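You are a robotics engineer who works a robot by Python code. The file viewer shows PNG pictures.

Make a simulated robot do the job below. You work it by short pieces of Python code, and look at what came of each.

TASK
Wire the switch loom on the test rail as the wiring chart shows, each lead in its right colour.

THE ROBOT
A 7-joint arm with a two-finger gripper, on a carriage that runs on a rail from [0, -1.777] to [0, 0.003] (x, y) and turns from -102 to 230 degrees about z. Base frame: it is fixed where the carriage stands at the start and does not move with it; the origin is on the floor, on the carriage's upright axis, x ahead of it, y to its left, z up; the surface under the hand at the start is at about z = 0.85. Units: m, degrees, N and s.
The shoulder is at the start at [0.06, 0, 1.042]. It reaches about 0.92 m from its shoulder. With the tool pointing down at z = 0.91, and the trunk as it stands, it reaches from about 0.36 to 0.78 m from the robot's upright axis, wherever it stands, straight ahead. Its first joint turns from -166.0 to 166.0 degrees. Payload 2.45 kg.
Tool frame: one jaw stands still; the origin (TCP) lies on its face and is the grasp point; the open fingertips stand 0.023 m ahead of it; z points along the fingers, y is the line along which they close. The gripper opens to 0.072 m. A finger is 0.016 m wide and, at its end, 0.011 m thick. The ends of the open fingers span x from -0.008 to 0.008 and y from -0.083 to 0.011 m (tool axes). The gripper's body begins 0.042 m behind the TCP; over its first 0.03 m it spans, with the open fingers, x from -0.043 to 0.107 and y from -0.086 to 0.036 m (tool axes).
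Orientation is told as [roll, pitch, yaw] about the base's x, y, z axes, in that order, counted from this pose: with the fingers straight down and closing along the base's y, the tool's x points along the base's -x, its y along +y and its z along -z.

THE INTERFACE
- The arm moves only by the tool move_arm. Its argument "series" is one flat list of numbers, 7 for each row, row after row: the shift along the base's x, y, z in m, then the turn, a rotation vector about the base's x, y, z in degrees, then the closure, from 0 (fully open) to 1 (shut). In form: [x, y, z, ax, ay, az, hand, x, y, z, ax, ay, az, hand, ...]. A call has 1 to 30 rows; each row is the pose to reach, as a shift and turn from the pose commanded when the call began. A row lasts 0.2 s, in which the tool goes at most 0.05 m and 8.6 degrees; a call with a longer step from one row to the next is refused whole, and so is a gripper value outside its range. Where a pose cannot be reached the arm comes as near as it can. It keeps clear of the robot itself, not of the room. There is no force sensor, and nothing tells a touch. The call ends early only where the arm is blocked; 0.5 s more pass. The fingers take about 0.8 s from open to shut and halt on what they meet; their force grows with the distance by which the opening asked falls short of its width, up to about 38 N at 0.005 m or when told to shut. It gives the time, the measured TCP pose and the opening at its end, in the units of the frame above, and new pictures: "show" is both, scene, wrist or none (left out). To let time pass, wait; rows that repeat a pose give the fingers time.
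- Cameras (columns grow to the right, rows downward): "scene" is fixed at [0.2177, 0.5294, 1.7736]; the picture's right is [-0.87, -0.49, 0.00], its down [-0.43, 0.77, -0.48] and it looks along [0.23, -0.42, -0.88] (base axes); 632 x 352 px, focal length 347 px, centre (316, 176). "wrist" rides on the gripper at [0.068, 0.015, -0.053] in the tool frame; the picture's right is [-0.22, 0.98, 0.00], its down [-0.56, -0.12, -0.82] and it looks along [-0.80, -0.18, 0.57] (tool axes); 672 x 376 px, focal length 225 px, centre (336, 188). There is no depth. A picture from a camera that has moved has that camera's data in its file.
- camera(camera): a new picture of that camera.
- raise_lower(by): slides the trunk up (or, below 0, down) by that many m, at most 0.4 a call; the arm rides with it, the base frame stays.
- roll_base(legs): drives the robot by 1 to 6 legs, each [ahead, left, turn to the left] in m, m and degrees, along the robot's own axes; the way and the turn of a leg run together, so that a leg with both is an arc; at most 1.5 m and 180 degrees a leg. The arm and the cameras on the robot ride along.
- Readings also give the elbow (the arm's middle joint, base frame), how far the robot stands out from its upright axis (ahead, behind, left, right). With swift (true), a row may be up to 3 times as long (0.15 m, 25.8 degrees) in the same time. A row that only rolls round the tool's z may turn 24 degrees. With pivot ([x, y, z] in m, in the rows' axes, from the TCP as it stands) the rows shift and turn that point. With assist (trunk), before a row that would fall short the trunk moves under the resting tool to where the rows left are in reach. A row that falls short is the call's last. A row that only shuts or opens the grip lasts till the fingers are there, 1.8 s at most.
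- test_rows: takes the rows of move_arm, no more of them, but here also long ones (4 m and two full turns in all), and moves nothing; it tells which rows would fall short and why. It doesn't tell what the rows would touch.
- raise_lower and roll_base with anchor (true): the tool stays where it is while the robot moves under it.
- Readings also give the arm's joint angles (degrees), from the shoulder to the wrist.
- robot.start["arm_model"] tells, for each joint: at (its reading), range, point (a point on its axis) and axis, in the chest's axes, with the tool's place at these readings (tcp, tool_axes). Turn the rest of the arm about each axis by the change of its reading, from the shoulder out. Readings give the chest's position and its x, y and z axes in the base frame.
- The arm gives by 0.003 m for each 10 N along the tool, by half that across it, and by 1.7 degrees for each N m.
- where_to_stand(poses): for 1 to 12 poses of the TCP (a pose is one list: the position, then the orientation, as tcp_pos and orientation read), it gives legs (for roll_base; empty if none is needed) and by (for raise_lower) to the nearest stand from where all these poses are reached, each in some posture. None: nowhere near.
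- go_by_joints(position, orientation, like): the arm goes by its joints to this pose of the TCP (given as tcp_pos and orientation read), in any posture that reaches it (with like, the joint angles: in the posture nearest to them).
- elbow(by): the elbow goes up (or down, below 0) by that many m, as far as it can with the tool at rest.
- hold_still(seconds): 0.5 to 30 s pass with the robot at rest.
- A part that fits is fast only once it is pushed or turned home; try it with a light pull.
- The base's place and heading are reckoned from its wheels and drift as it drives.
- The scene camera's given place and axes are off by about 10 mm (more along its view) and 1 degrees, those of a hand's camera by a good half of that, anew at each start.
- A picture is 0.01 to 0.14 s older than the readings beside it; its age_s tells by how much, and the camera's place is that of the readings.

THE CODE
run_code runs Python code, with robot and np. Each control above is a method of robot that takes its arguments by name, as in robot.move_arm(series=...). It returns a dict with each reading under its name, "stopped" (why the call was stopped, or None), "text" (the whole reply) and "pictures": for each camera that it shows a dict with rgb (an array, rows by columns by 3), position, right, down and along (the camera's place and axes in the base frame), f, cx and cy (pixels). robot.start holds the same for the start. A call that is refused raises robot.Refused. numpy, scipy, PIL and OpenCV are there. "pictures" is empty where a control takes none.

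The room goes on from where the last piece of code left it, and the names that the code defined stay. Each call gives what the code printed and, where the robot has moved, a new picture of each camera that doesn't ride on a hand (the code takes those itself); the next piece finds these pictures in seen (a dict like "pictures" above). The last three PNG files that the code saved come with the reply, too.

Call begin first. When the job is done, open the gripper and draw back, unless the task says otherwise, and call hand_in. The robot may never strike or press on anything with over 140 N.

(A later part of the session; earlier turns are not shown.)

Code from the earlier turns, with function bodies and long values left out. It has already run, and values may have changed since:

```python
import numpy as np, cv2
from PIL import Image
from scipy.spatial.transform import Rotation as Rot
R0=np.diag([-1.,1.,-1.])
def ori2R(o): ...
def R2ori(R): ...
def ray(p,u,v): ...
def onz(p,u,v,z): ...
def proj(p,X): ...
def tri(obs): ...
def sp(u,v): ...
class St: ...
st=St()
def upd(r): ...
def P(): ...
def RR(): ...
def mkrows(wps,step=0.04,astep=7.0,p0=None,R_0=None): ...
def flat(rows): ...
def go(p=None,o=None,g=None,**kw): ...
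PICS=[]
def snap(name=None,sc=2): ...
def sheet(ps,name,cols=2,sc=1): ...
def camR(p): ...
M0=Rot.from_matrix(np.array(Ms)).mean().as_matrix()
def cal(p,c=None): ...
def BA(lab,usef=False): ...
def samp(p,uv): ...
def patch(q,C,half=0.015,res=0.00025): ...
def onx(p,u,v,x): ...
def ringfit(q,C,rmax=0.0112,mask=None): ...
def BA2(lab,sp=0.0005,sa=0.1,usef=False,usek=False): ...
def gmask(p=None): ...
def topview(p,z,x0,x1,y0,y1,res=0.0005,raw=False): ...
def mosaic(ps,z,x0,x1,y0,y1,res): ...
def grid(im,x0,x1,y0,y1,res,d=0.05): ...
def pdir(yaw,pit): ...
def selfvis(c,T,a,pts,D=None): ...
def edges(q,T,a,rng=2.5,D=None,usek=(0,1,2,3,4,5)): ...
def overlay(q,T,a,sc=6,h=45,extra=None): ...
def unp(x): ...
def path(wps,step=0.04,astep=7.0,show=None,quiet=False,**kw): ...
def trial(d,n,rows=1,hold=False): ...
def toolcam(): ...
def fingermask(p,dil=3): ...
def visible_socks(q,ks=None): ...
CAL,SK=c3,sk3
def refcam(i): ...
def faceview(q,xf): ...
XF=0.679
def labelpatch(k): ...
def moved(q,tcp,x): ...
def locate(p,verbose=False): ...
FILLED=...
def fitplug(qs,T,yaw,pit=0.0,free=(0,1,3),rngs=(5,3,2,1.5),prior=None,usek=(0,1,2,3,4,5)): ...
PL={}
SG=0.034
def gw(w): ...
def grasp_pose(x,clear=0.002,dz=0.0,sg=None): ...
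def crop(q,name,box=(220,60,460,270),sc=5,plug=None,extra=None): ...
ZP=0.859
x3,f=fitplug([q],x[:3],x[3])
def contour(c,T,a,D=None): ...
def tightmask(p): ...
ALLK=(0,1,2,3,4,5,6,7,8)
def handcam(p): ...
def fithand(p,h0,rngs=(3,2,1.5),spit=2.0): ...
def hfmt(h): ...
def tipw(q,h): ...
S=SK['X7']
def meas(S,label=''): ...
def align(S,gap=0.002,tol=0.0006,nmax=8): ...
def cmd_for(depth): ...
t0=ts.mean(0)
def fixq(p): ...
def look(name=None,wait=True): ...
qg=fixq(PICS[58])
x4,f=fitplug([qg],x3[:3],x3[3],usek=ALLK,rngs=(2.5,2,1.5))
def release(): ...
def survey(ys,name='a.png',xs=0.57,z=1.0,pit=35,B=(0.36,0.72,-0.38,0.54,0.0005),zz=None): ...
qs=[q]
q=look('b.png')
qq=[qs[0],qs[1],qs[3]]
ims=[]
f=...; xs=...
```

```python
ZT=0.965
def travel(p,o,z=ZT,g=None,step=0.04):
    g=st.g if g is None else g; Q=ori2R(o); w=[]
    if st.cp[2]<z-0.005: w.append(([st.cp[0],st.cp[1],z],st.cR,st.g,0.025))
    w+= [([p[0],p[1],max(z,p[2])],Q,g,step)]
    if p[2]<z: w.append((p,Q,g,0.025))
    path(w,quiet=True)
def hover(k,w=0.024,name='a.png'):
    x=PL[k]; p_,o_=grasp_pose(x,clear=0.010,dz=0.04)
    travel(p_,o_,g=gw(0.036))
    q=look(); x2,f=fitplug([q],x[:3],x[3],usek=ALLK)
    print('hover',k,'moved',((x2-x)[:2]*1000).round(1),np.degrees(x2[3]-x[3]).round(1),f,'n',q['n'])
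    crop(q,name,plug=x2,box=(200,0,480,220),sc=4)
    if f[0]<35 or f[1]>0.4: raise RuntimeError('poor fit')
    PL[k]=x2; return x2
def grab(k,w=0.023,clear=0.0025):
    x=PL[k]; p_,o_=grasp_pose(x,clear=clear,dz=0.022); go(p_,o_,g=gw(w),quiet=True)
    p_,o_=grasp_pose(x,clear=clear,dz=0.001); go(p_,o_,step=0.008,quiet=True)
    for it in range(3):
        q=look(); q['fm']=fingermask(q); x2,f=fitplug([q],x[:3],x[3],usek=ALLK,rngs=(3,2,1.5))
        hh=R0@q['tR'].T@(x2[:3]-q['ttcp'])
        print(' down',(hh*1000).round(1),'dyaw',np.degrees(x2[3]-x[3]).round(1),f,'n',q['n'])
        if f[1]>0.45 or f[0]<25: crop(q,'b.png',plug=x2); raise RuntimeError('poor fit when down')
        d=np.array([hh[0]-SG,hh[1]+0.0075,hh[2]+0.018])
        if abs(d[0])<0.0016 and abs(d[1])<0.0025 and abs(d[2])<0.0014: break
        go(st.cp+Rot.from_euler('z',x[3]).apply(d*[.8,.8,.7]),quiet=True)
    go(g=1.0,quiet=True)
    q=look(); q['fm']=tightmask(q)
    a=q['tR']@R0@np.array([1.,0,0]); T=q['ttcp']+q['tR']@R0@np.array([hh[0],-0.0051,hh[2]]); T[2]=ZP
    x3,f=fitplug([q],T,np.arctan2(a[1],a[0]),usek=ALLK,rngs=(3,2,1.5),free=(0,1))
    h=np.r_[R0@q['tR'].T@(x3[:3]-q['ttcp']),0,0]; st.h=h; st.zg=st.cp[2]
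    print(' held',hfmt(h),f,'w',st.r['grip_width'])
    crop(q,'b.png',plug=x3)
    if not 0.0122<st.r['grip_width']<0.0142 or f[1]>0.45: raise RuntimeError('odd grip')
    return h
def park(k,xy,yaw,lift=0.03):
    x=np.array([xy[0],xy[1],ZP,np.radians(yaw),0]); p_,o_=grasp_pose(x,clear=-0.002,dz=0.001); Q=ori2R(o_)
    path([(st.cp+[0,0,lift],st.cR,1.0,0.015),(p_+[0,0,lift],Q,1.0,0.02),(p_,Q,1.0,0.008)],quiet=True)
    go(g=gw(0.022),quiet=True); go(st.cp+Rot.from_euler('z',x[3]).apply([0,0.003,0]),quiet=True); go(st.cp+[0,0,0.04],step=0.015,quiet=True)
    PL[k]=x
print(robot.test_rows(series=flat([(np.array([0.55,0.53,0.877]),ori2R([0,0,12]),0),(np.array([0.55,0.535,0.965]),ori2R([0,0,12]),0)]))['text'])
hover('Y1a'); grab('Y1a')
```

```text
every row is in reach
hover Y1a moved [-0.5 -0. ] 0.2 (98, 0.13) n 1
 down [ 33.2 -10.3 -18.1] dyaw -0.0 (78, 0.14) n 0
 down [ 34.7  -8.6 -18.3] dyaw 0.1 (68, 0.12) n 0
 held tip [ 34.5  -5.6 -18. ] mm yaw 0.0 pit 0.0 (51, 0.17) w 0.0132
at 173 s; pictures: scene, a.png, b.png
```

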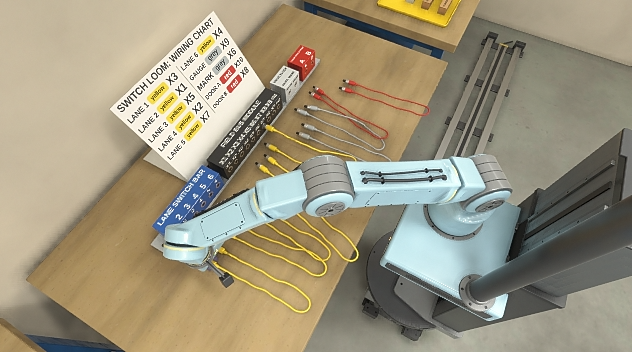

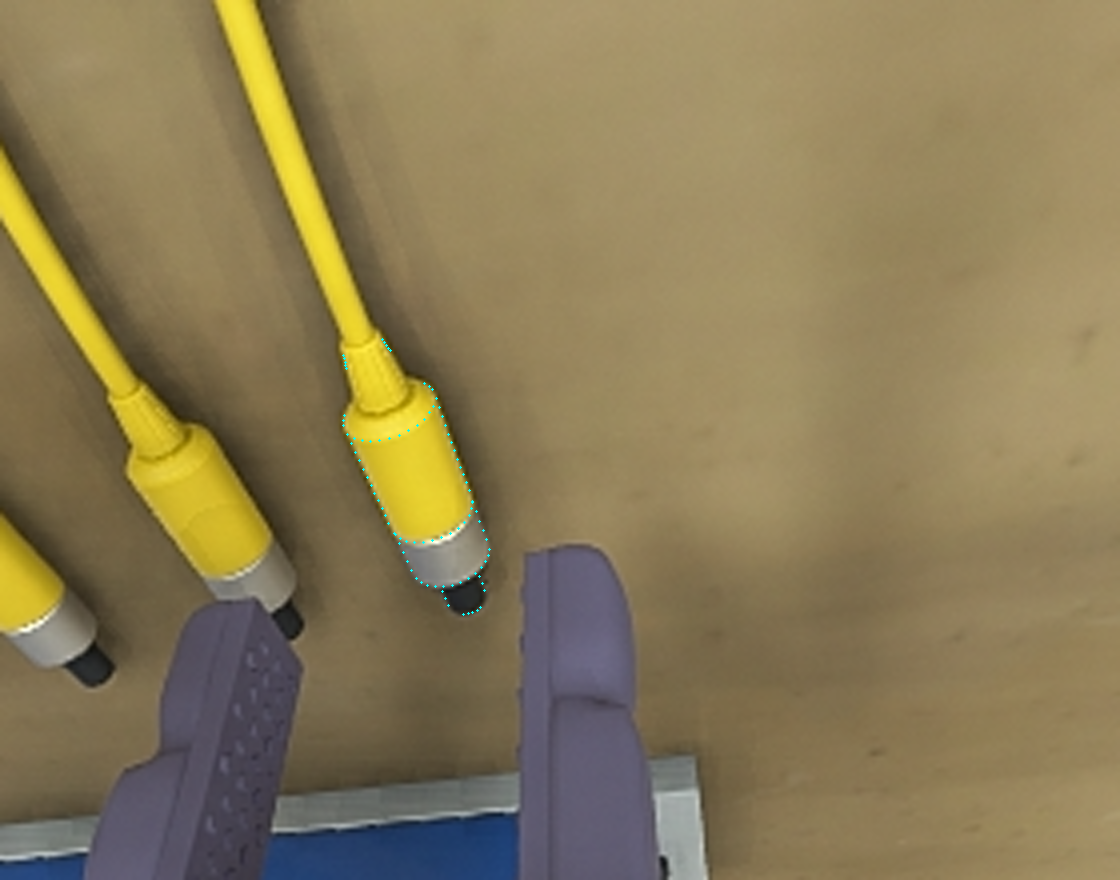

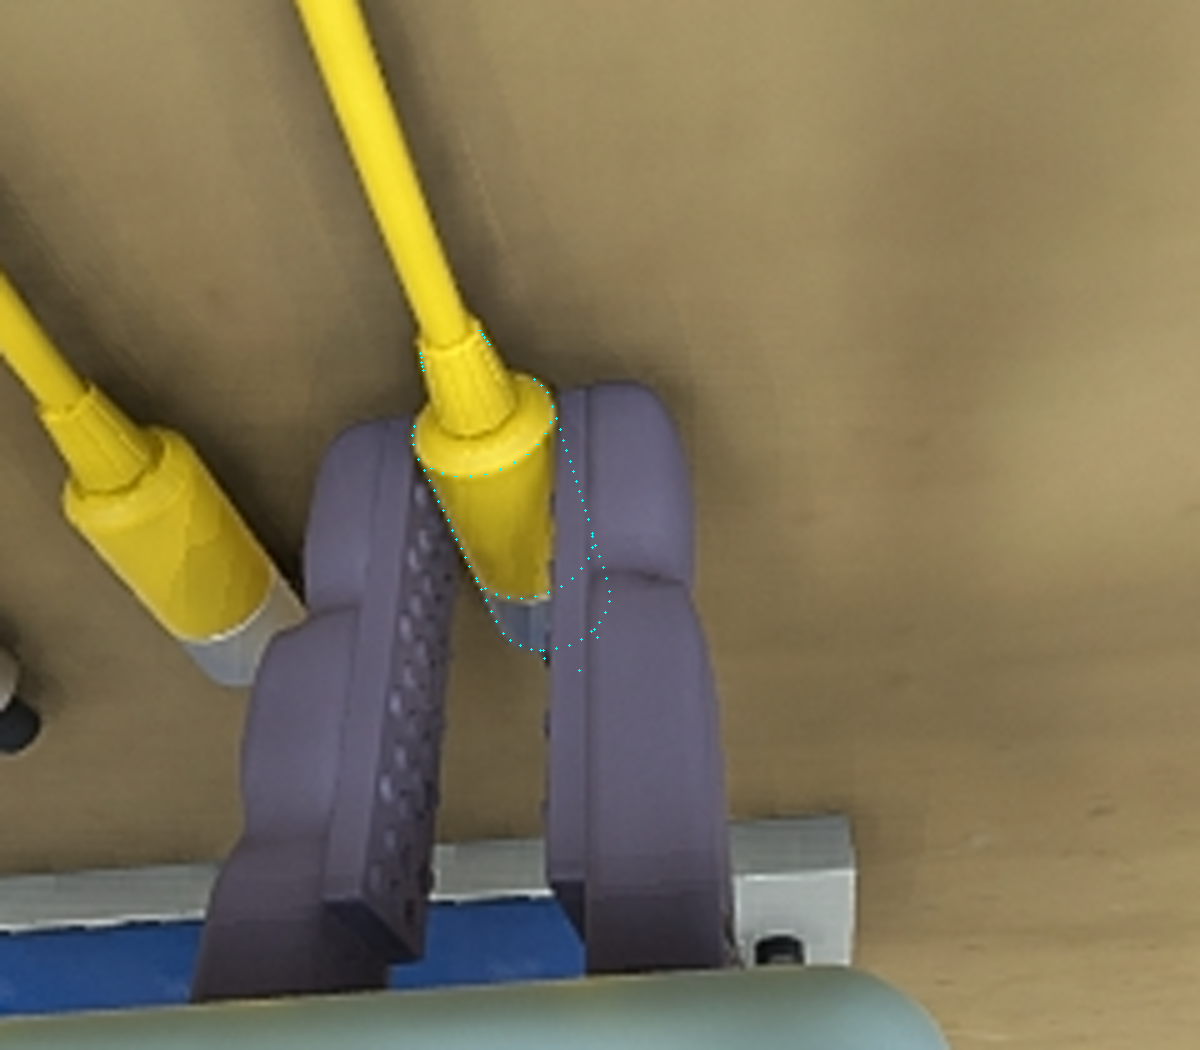

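```python
def fixq(p):
    p=dict(p); Rt=camR(p)@M0.T
    p['position']=0.5*(p['position']+p['tcp']+Rt@t0)
    x,q=locate(p)
    q['tR']=camR(q)@camR(toolcam()).T
    q['ttcp']=q['position']-q['tR']@toolcam()['position']
    return q
park('Y1a',(0.598,0.520),14)
hover('Y1b'); grab('Y1b')
park('Y1b',(0.598,0.478),14)
ps=survey([0.40,0.25,0.10],'c.png',B=(0.36,0.72,-0.05,0.60,0.0005))
```

```text
hover Y1b moved [-0.4  0. ] 0.1 (98, 0.13) n 1
 down [ 33.4  -9.9 -18.9] dyaw -0.0 (74, 0.2) n 0
 held tip [ 33.7  -5.7 -19.1] mm yaw 0.0 pit 0.0 (54, 0.2) w 0.013
STOPPED/SHORT None t: 190.1
tcp_pos: [0.5698, 0.4147, 0.9847]
orientation: [0.6, 29.1, 2.4]
grip_width: 0.0223
joint angles: [-34.6, 77.5, 3.1, 11.0, -50.8, 154.1, -28.3]
elbow: [0.3913, 0.2303, 1.0995]
out of reach, approached as far as the arm can: row 6 (row 6: the arm is stretched; short by 0.019 m and 6.0 degrees)
joints allow a turn about the tool's z of: [210.0, -150.0]
trunk travel left (down, up): [-0.525, 0.065]
robot x, y, heading: [-0.002, -0.0022, -0.1]
stands out: [0.719, 0.228, 0.478, 1.987]
chest position: [-0.0003, 0.0003, 1.0457]
chest axes: [[1.0, 0.0, 0.0001], [0.0, 1.0, 0.0], [-0.0001, 0.0, 1.0]]
Traceback (most recent call last):
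  File "code31", line 12, in <module>
    ps=survey([0.40,0.25,0.10],'c.png',B=(0.36,0.72,-0.05,0.60,0.0005))
  File "code27", line 13, in survey
    go([xs,y,z],[0,pit,0],quiet=True); upd(robot.hold_still(seconds=0.5)); ps.append(snap())
    ~~^^^^^^^^^^^^^^^^^^^^^^^^^^^^^^^
  File "code3", line 44, in go
    return path([(p,Q,st.g if g is None else g)],**kw)
  File "code12", line 14, in path
    print('STOPPED/SHORT',r['stopped'],r['text']); st.cp=P(); st.cR=RR(); raise RuntimeError('move failed')
                                                                          ^^^^^^^^^^^^^^^^^^^^^^^^^^^^^^^^^
RuntimeError: move failed
at 190 s; pictures: scene, a.png, b.png
```

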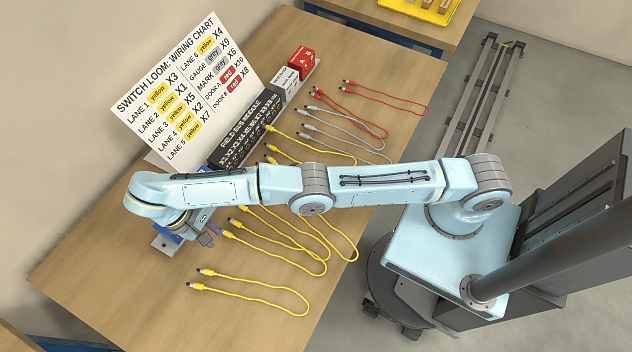

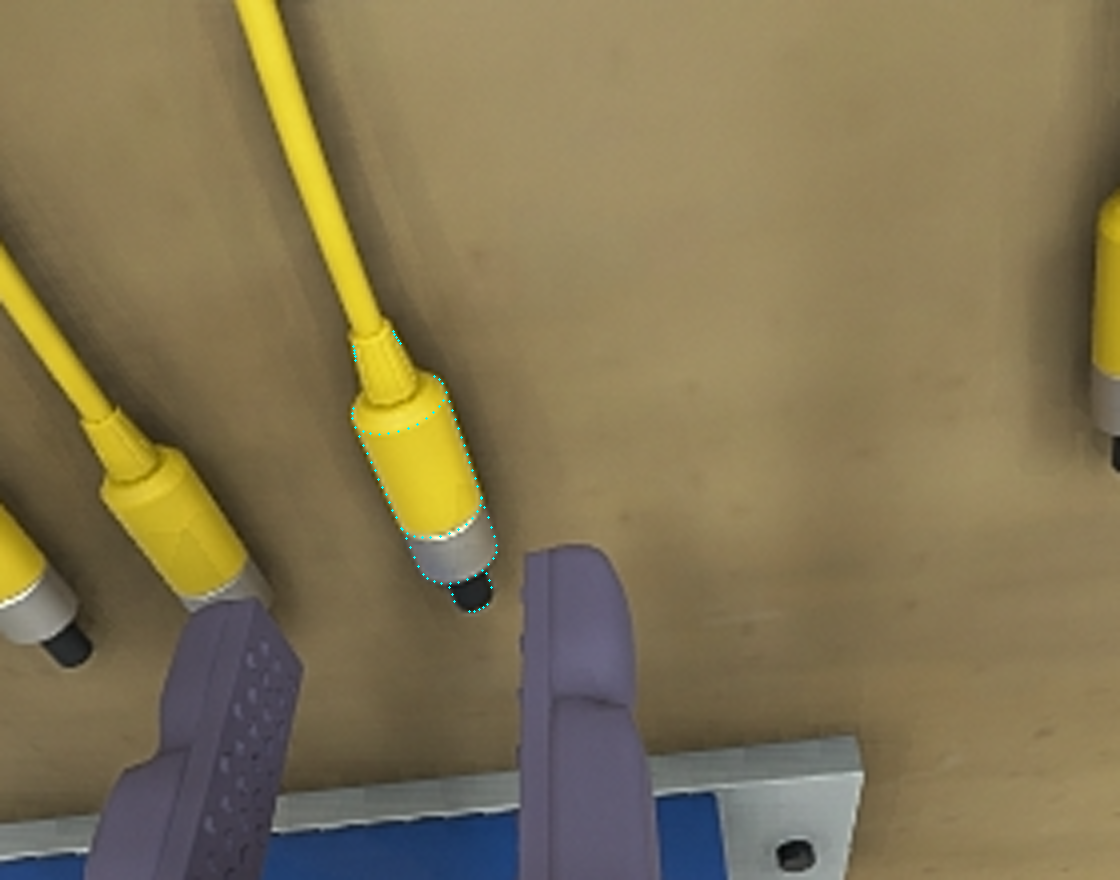

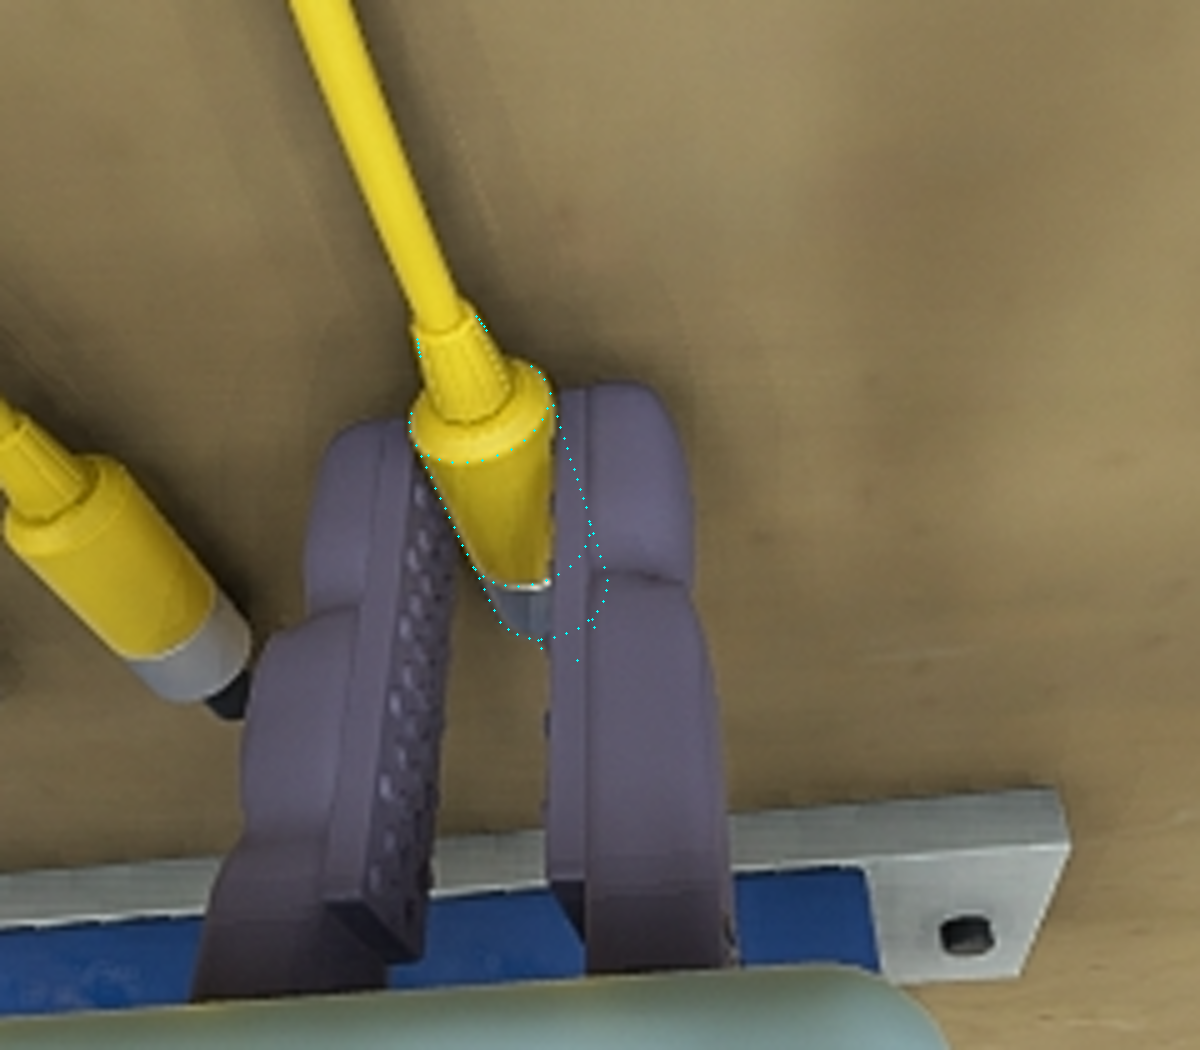

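```python
def rebias(n=3):
    E=[]
    for i in range(n):
        go(st.cp+[0,0.004*(-1)**i,0],quiet=True); E.append(P()-st.cp)
    st.cp=st.cp+np.mean(E,0); print('rebias',(np.mean(E,0)*1000).round(1),st.r['orientation'])
go([0.54,0.28,0.98],[0,0,0]); rebias(4)
ZOFF=0.0008
def meas(S,label=''):
    q=look(); h,f,qh=fithand(q,st.h,rngs=(2.5,1.5),spit=0.7); st.qh=qh; st.hm=h; st.f=f
    e=tipw(q,h)-np.array([XF,S[1],S[2]+ZOFF])
    print(' ',label,'tip',(e*1000).round(1),'lag',((q['ttcp']-st.cp)*1000).round(1),'ori',R2ori(q['tR']).round(1),'h',(h[:3]*1000).round(1),np.degrees(h[3:]).round(1),f,'n',q['n'],'w',st.r['grip_width'])
    return e
def carry(k,z=0.965,xm=None,step=0.025):
    S=SK[k]; tgt=np.array([XF-0.010,S[1],S[2]+ZOFF])-st.h[:3]
    p0=st.cp.copy(); far=abs(tgt[1]-p0[1])>0.05
    xm=xm or 0.60
    w=[(p0+[0,0,0.015],st.cR,1.0,0.008),([min(p0[0],xm),p0[1],z],st.cR,1.0,0.02)]
    w+=[([xm,tgt[1],z],R0,1.0,step),([tgt[0],tgt[1],0.945],R0,1.0,0.015),(tgt,R0,1.0,0.01)]
    path(w,quiet=True)
    e=meas(S,'front'); crop(st.qh,'b.png',plug=st.hm,box=(200,20,480,260),sc=4)
    return e
def insert(k,pull=True):
    S=SK[k]; bs=[]
    e=meas(S,'start'); bs.append(e-st.cp)
    if st.q['n']<2 or st.f[1]>0.35: raise RuntimeError('weak measure')
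    for gap in (0.006,0.004,0.003):
        go(np.array([-gap,0,0])-np.mean(bs,0),quiet=True,step=0.004); e=meas(S,'align'); bs.append(e-st.cp)
    st.bias=np.mean(bs,0)
    for att in range(3):
        go(cmd_for(0.0045),quiet=True,step=0.003); e=meas(S,'in4')
        if e[0]>2.0e-3: break
        go(cmd_for(-0.003),quiet=True,step=0.004); e=meas(S,'back'); bs.append(e-st.cp); st.bias=np.mean(bs,0)
    else: raise RuntimeError('does not enter')
    st.bias[1:]=0.5*(st.bias[1:]+(np.array([0,0,0])-(st.q['ttcp']-np.mean([0]))*0-(-(st.bias)))[1:]) if False else st.bias[1:]
    go(cmd_for(0.018),quiet=True,step=0.002); e=meas(S,'in18')
    if e[0]<0.0113:
        go(cmd_for(0.0205),quiet=True,step=0.002); e=meas(S,'in20')
    d1=e[0]
    if d1<0.0108: raise RuntimeError('not home')
    if pull:
        go(cmd_for(d1-0.002),quiet=True,step=0.003); e=meas(S,'pull')
        if e[0]<d1-0.0007: raise RuntimeError('came loose')
        go(cmd_for(d1+0.003),quiet=True,step=0.003)
    go(cmd_for(d1+0.0005),quiet=True,step=0.003); e=meas(S,'rest')
    crop(st.q,'b.png',box=(200,20,480,260),sc=4)
    release(); FILLED.add(k); print(k,'done')
hover('Y4a'); grab('Y4a')
```

```text
at [0.5393 0.2821 0.979 ] [-0.1, -0.1, 0.1] w 0.0223 err [-0.7  2.1 -1. ]
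rebias [-0.7  0.4  0. ] [0.0, -0.1, 0.1]
hover Y4a moved [-0.6 -0.5] -0.8 (98, 0.12) n 8
 down [ 33.8  -7.9 -19.2] dyaw -0.1 (66, 0.11) n 6
 held tip [ 34.8  -5.6 -19.1] mm yaw 0.0 pit 0.0 (51, 0.31) w 0.0132
at 200 s; pictures: scene, a.png, b.png
```

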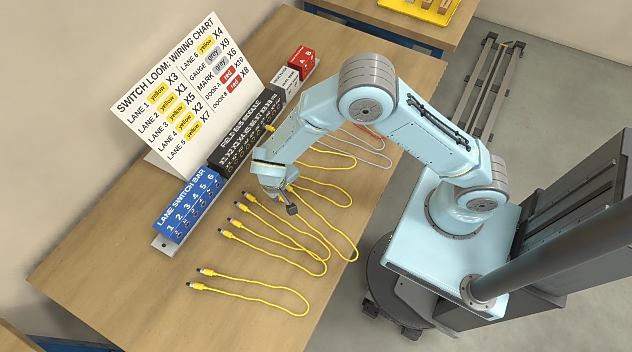

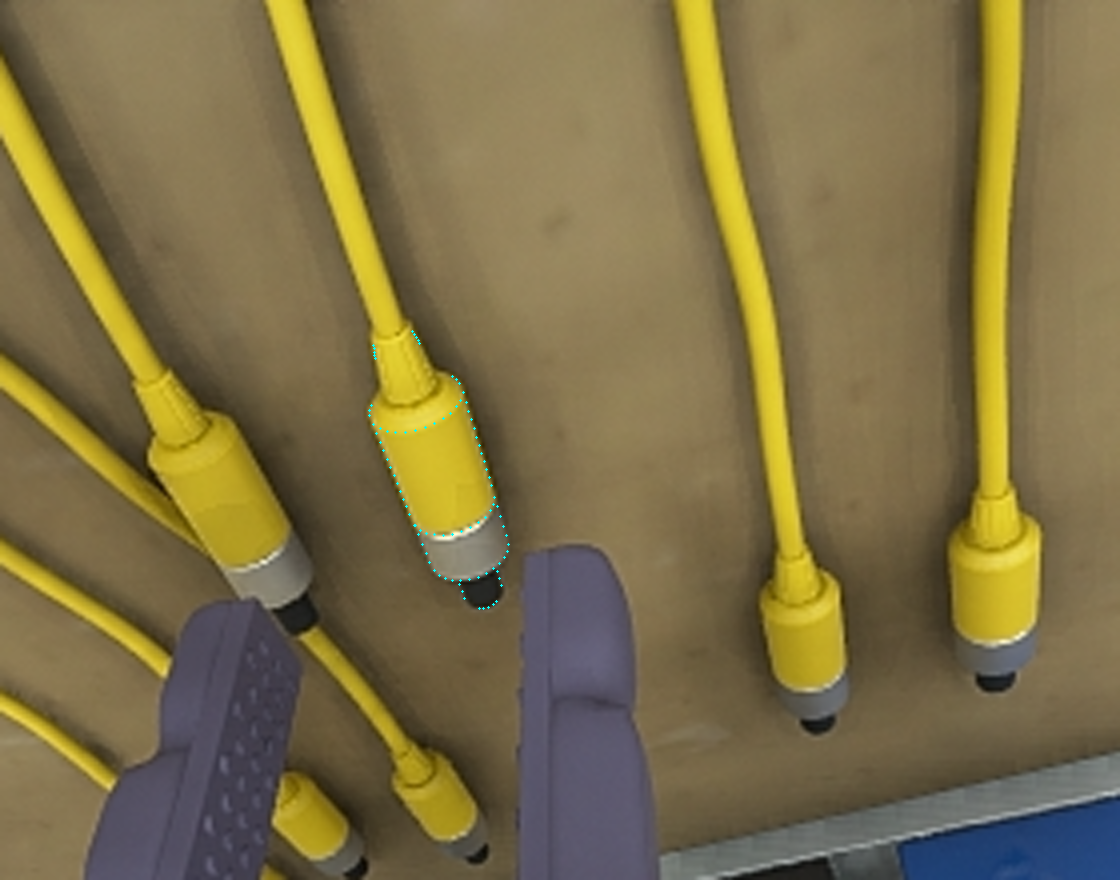

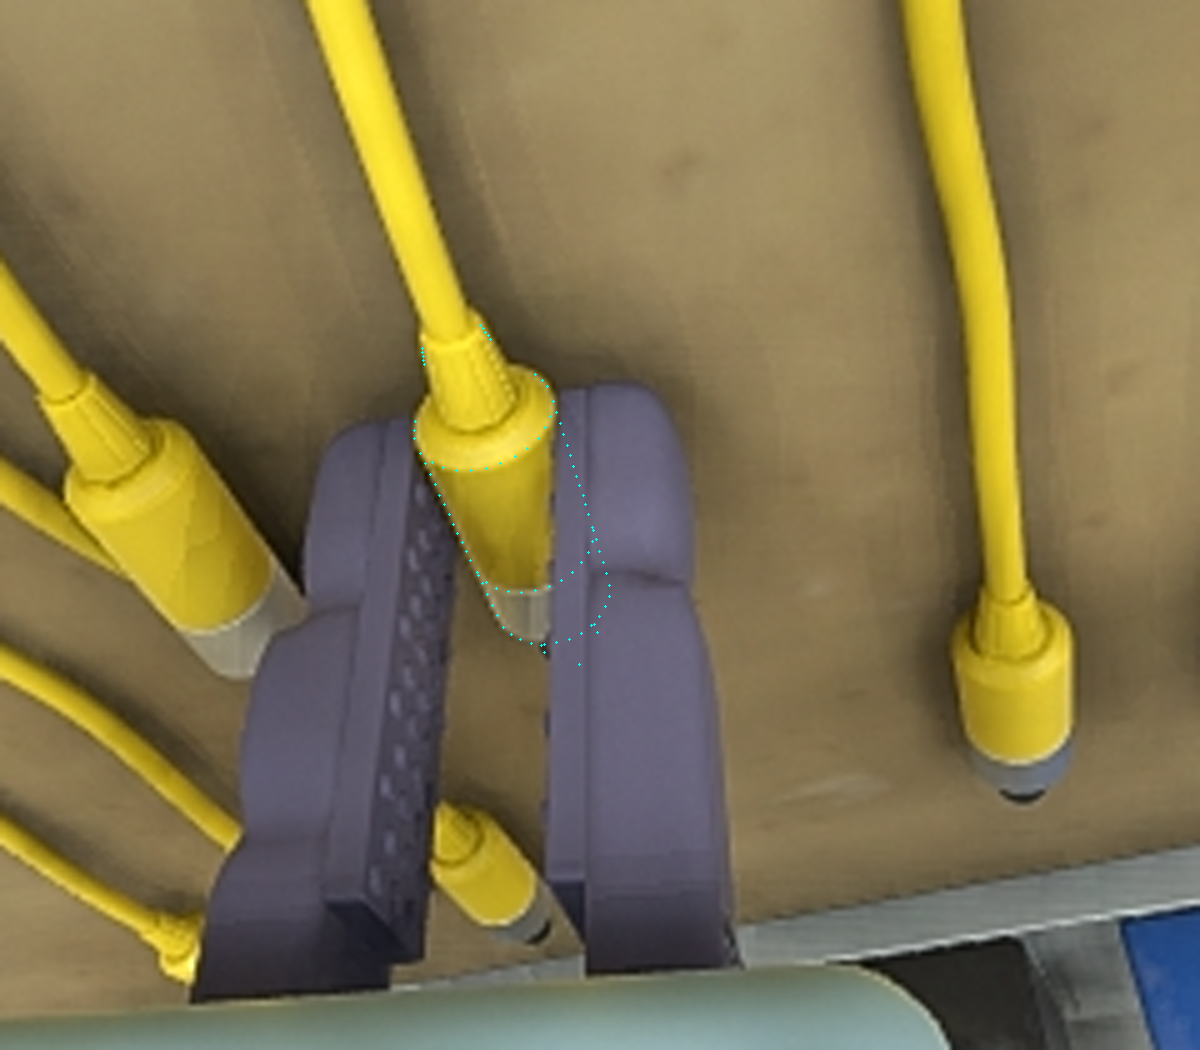

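```python
carry('L2');
```

```text
front tip [-11.6  -0.6  -0.2] lag [-0.9 -0.7 -0.9] ori [-0.2 -0.1  0.1] h [ 34.   -5.5 -18.5] [-0.3 -0.4] (52, 0.11) n 4 w 0.0132
at 205 s; pictures: scene, b.png
```

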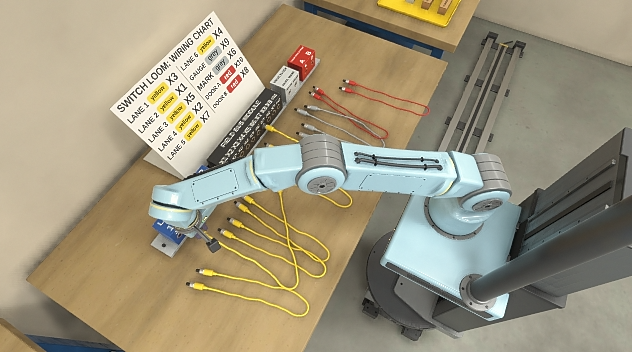

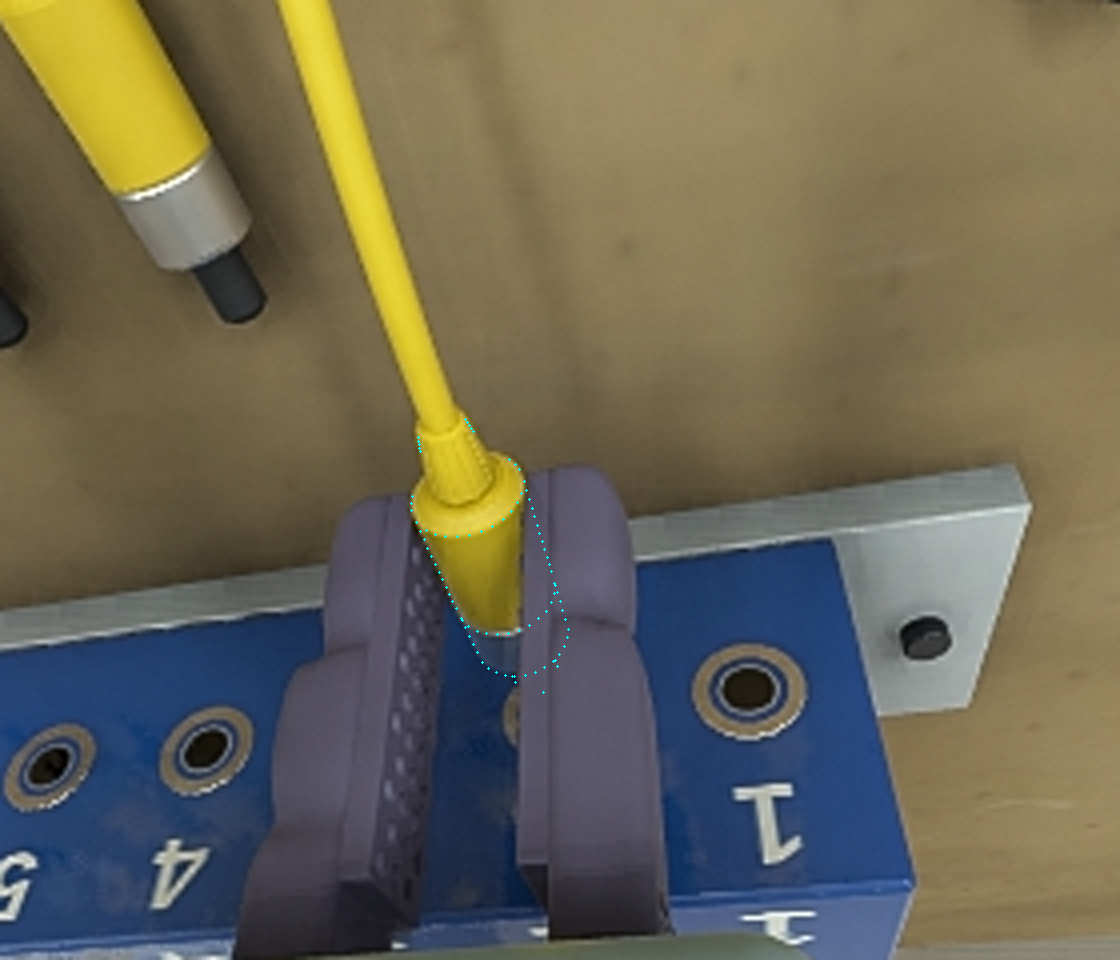

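```python
insert('L2')
ps=survey([0.33,0.20,0.07],'c.png',xs=0.55,B=(0.34,0.72,-0.05,0.56,0.0005))
```

```text
start tip [-11.6  -0.6  -0.2] lag [-1.  -0.6 -0.9] ori [-0.2 -0.1  0.1] h [ 34.   -5.6 -18.5] [-0.4 -0.4] (51, 0.11) n 4 w 0.0132
  align tip [-5.7 -1.3  0.9] lag [-0.6 -2.  -0.2] ori [-0.2 -0.1  0. ] h [ 33.9  -5.5 -18.3] [-0.3 -0.3] (51, 0.1) n 5 w 0.0132
  align tip [-4.5 -0.4  1.1] lag [-1.1 -1.8  0.4] ori [-0.2 -0.1  0. ] h [ 33.9  -5.4 -18.2] [-0.2 -0.3] (51, 0.1) n 5 w 0.0132
  align tip [-3.6  0.1  0. ] lag [-1.3 -1.5 -0.4] ori [-0.2 -0.1  0.1] h [ 33.8  -5.4 -18.2] [-0.2 -0.3] (51, 0.12) n 5 w 0.0132
  in4 tip [3.3 0.5 1. ] lag [-1.9 -1.3  0.1] ori [-0.3  0.2  0. ] h [ 33.7  -5.1 -17.5] [0.  0.4] (51, 0.08) n 6 w 0.0132
  in18 tip [11.6  0.2  0.6] lag [-7.2 -0.9  0.2] ori [-0.5  0.8 -0.6] h [ 34.2  -5.4 -17.6] [-0.   0.9] (51, 0.12) n 6 w 0.0132
  pull tip [11.1  0.5  1.2] lag [ 0.6 -1.6 -0.4] ori [-0.1 -0.4  0.3] h [ 33.6  -5.1 -17.2] [0.1 0.8] (51, 0.11) n 6 w 0.0132
  rest tip [11.3  0.4  0.9] lag [-1.5 -1.4 -0.2] ori [-0.3  0.2 -0.1] h [ 33.7  -5.1 -17.3] [0.1 0.8] (51, 0.13) n 6 w 0.0132
L2 done
at 223 s; pictures: scene, b.png, c.png
```

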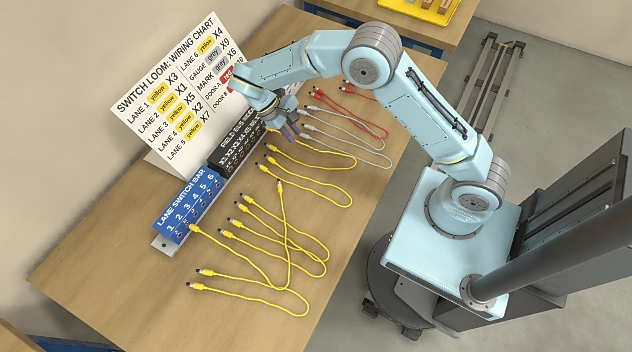

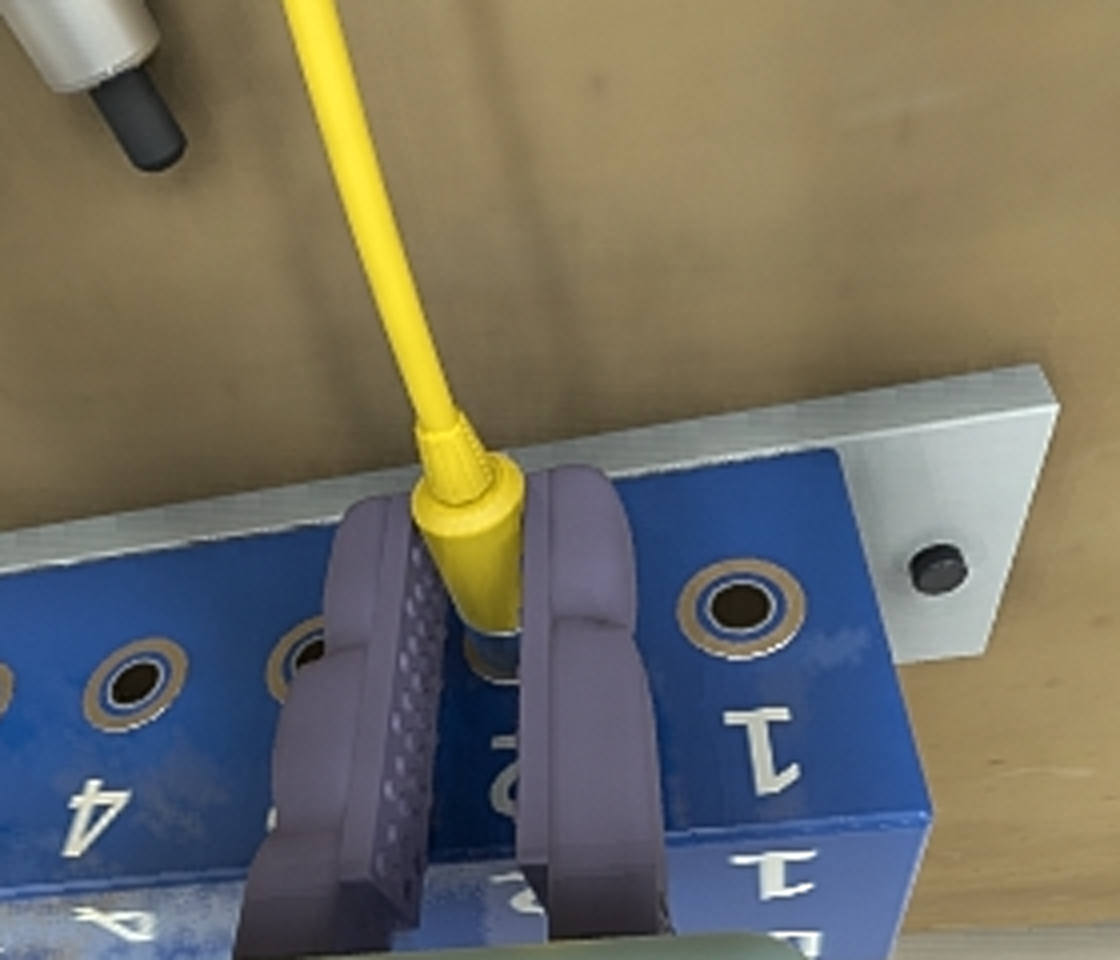

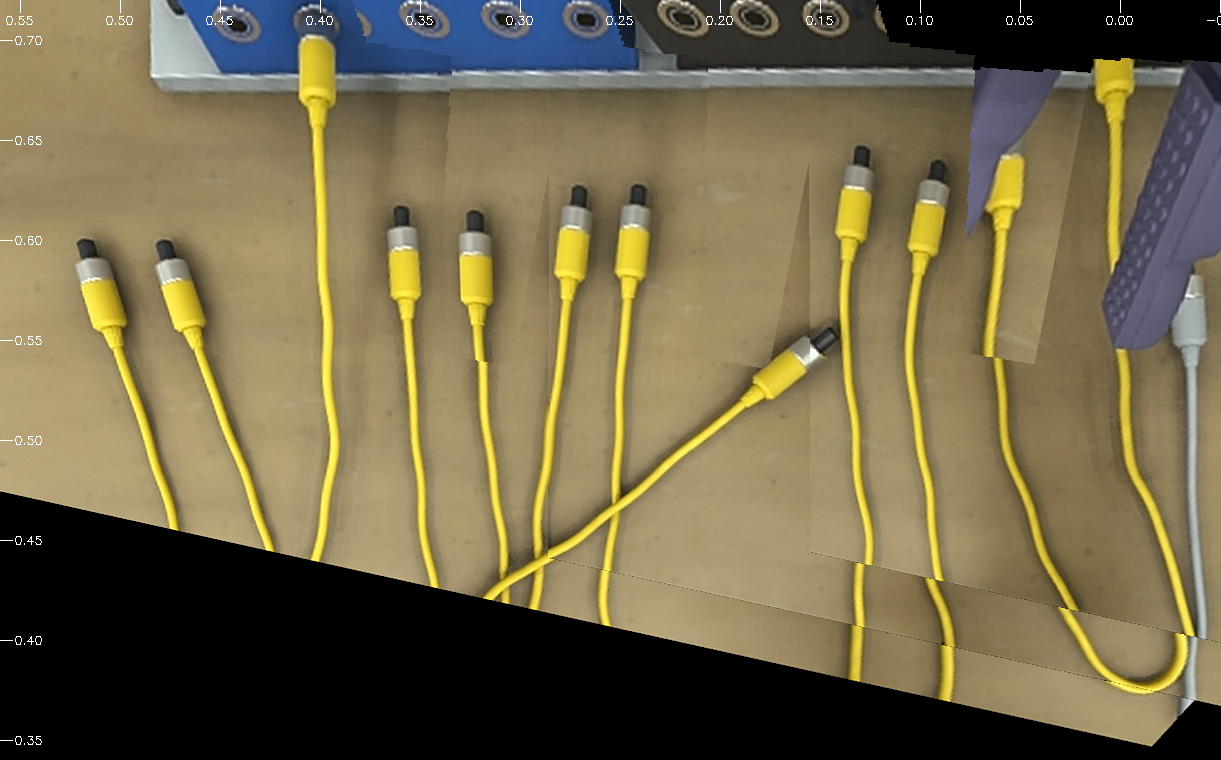

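```python
def gmask(p=None): return 1-fingermask(p,7)
def survey(ys,name='c.png',xs=0.55,z=1.0,pit=35,B=(0.34,0.72,-0.05,0.56,0.0005)):
    ps=[]
    if st.cp[2]<0.96: go([min(st.cp[0],0.60),st.cp[1],0.97],quiet=True)
    for y in ys:
        go([xs,y,z],[0,pit,0],quiet=True); upd(robot.hold_still(seconds=0.5)); ps.append(snap())
    Image.fromarray(grid(mosaic(ps,ZP,*B),*B)).save(name); st.B=B; st.ps=ps
    return ps
st.B=(0.34,0.72,-0.05,0.56,0.0005); st.ps=ps
def setpl(k,a,b):
    B=st.B; A=np.array([B[1]-a[1]*B[4],B[3]-a[0]*B[4]]);Bb=np.array([B[1]-b[1]*B[4],B[3]-b[0]*B[4]]); yaw=np.arctan2(*(A-Bb)[::-1])
    qs=[fixq(p) for p in sorted(st.ps,key=lambda q:abs(q['position'][1]-A[1]))[:2]]
    x,f=fitplug(qs,[A[0],A[1],ZP],yaw,usek=ALLK); PL[k]=x; print(k,x[:2],np.degrees(x[3]).round(1),f)
for k,a,b in (('Y4b',(833,330),(759,392)),('Y1a',(85,240),(110,330)),('Y1b',(163,240),(191,329)),('Y2a',(401,206),(406,298)),('Y2b',(475,210),(478,303)),('Y3a',(580,186),(569,278)),('Y3b',(639,185),(630,277)),('Y5a',(862,146),(850,238)),('Y5b',(938,161),(922,252))): setpl(k,a,b)
hover('Y4b'); grab('Y4b')
```

```text
Y4b [0.5526 0.1436] -51.2 (204, 0.24)
Y1a [0.5994 0.5186] 16.7 (104, 0.16)
Y1b [0.5988 0.4795] 18.1 (202, 0.17)
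Y2a [0.616  0.3604] 3.0 (207, 0.13)
Y2b [0.6124 0.3213] 1.1 (104, 0.16)
Y3a [0.6247 0.269 ] -6.7 (184, 0.15)
Y3b [0.6252 0.2395] -6.0 (104, 0.12)
Y5a [0.6435 0.1295] -8.2 (175, 0.15)
Y5b [0.6363 0.0916] -10.9 (102, 0.13)
hover Y4b moved [ 0.1 -0.2] -0.1 (98, 0.14) n 6
 down [ 32.8  -8.5 -19.8] dyaw -0.3 (70, 0.19) n 7
 down [ 33.8  -8.  -17.5] dyaw 0.3 (66, 0.17) n 7
 held tip [ 33.9  -5.5 -17.4] mm yaw 0.0 pit 0.0 (52, 0.1) w 0.0134
at 231 s; pictures: scene, a.png, b.png
```

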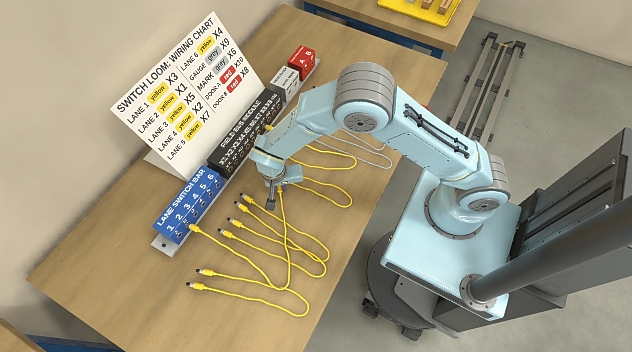

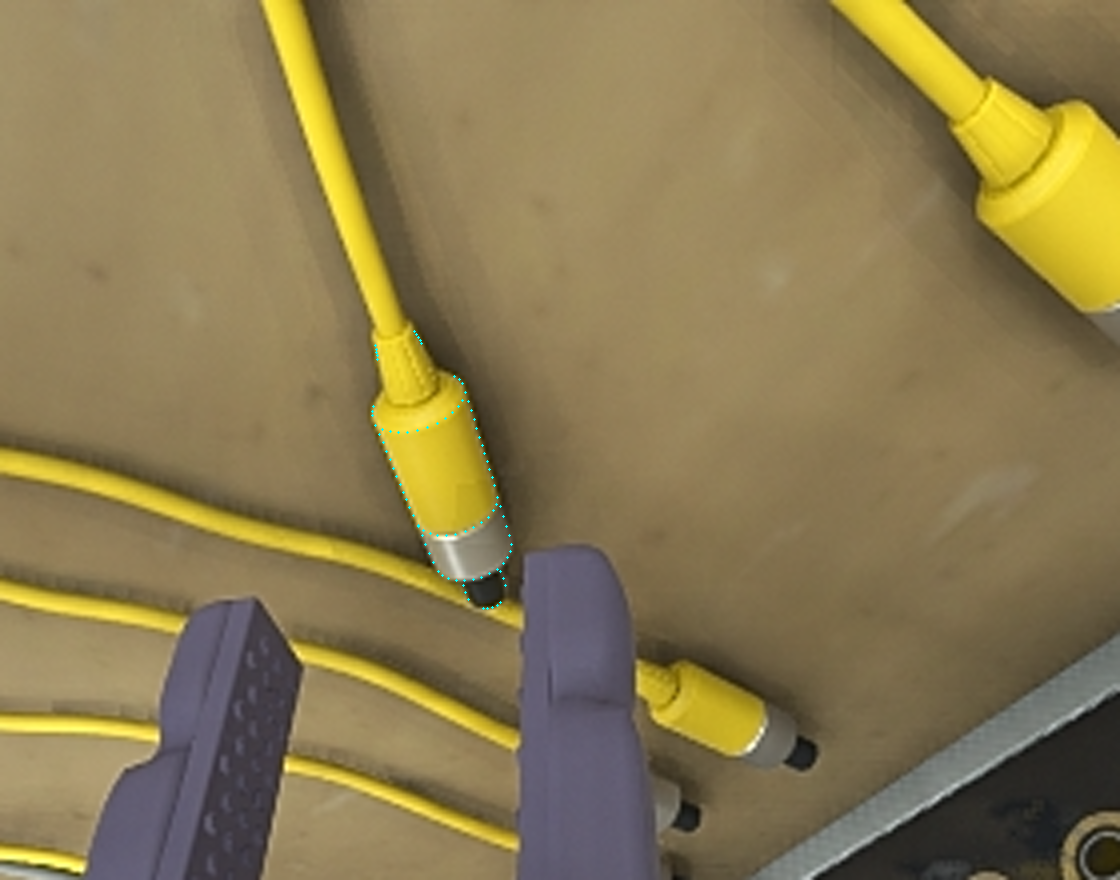

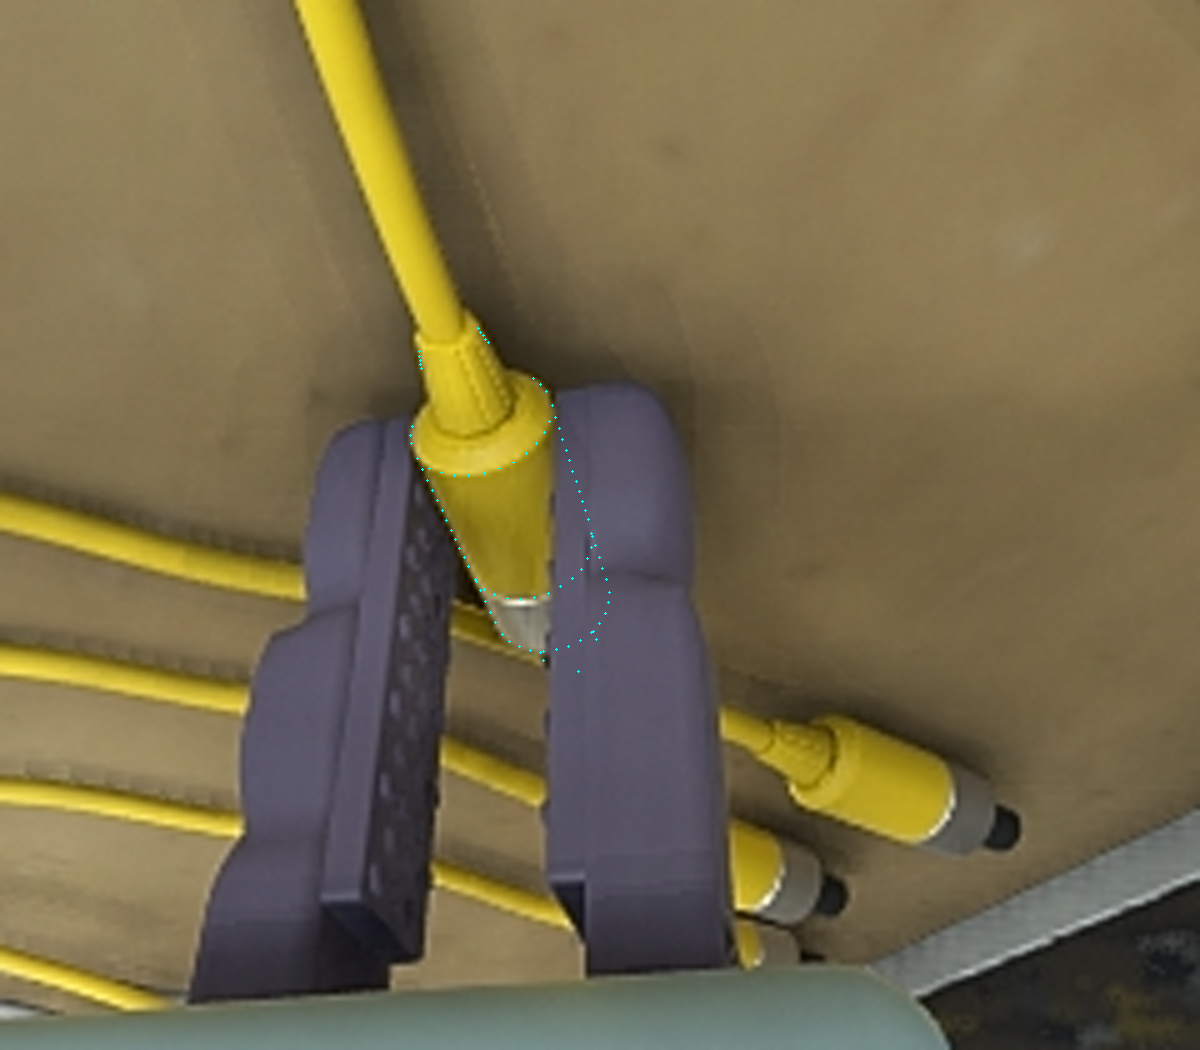

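```python
carry('X1'); insert('X1')
ps=survey([0.33,0.20,0.07])
```

```text
front tip [-10.8  -2.2   0. ] lag [-0.6 -1.7 -0.1] ori [-0.   0.1 -0.2] h [ 33.8  -5.9 -17.2] [-0.6  0.2] (52, 0.12) n 11 w 0.0134
  start tip [-10.7  -2.1   0.2] lag [-0.6 -1.6 -0. ] ori [-0.   0.1 -0.2] h [ 33.8  -5.9 -17.2] [-0.6  0.3] (52, 0.11) n 11 w 0.0134
  align tip [-5.8  0.4  0.6] lag [-0.3 -1.5  0.2] ori [-0.   0.  -0.2] h [ 33.8  -5.6 -16.8] [-0.3  0.6] (52, 0.12) n 11 w 0.0134
  align tip [-3.2 -0.2  0.7] lag [ 0.5 -2.   0.4] ori [-0.   0.  -0.2] h [ 33.7  -5.5 -16.7] [-0.2  0.7] (52, 0.11) n 11 w 0.0134
  align tip [-2.3  0.1  0.6] lag [ 0.5 -1.6  0.6] ori [-0.   0.1 -0.2] h [ 33.8  -5.6 -16.7] [-0.3  0.8] (52, 0.12) n 11 w 0.0134
  in4 tip [2.8 0.2 0.3] lag [-1.6 -2.  -0.2] ori [ 0.   0.1 -0.1] h [ 33.7  -5.1 -16. ] [0.2 1.3] (51, 0.11) n 10 w 0.0134
  in18 tip [11.6  0.1  0.4] lag [-6.1 -1.7  0.2] ori [-0.2  0.9 -0.6] h [ 33.8  -5.3 -15.9] [0.1 1.6] (50, 0.14) n 11 w 0.0136
  pull tip [11.6  0.1  0.4] lag [ 1.9 -2.  -0.3] ori [-0.  -0.2 -0. ] h [ 33.8  -5.3 -16. ] [0.1 1.5] (50, 0.14) n 11 w 0.0136
  rest tip [11.6  0.1  0.4] lag [-0.5 -1.9 -0.2] ori [-0.  -0.  -0.1] h [ 33.8  -5.3 -15.9] [0.1 1.6] (50, 0.15) n 11 w 0.0136
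X1 done
at 255 s; pictures: scene, b.png, c.png
```

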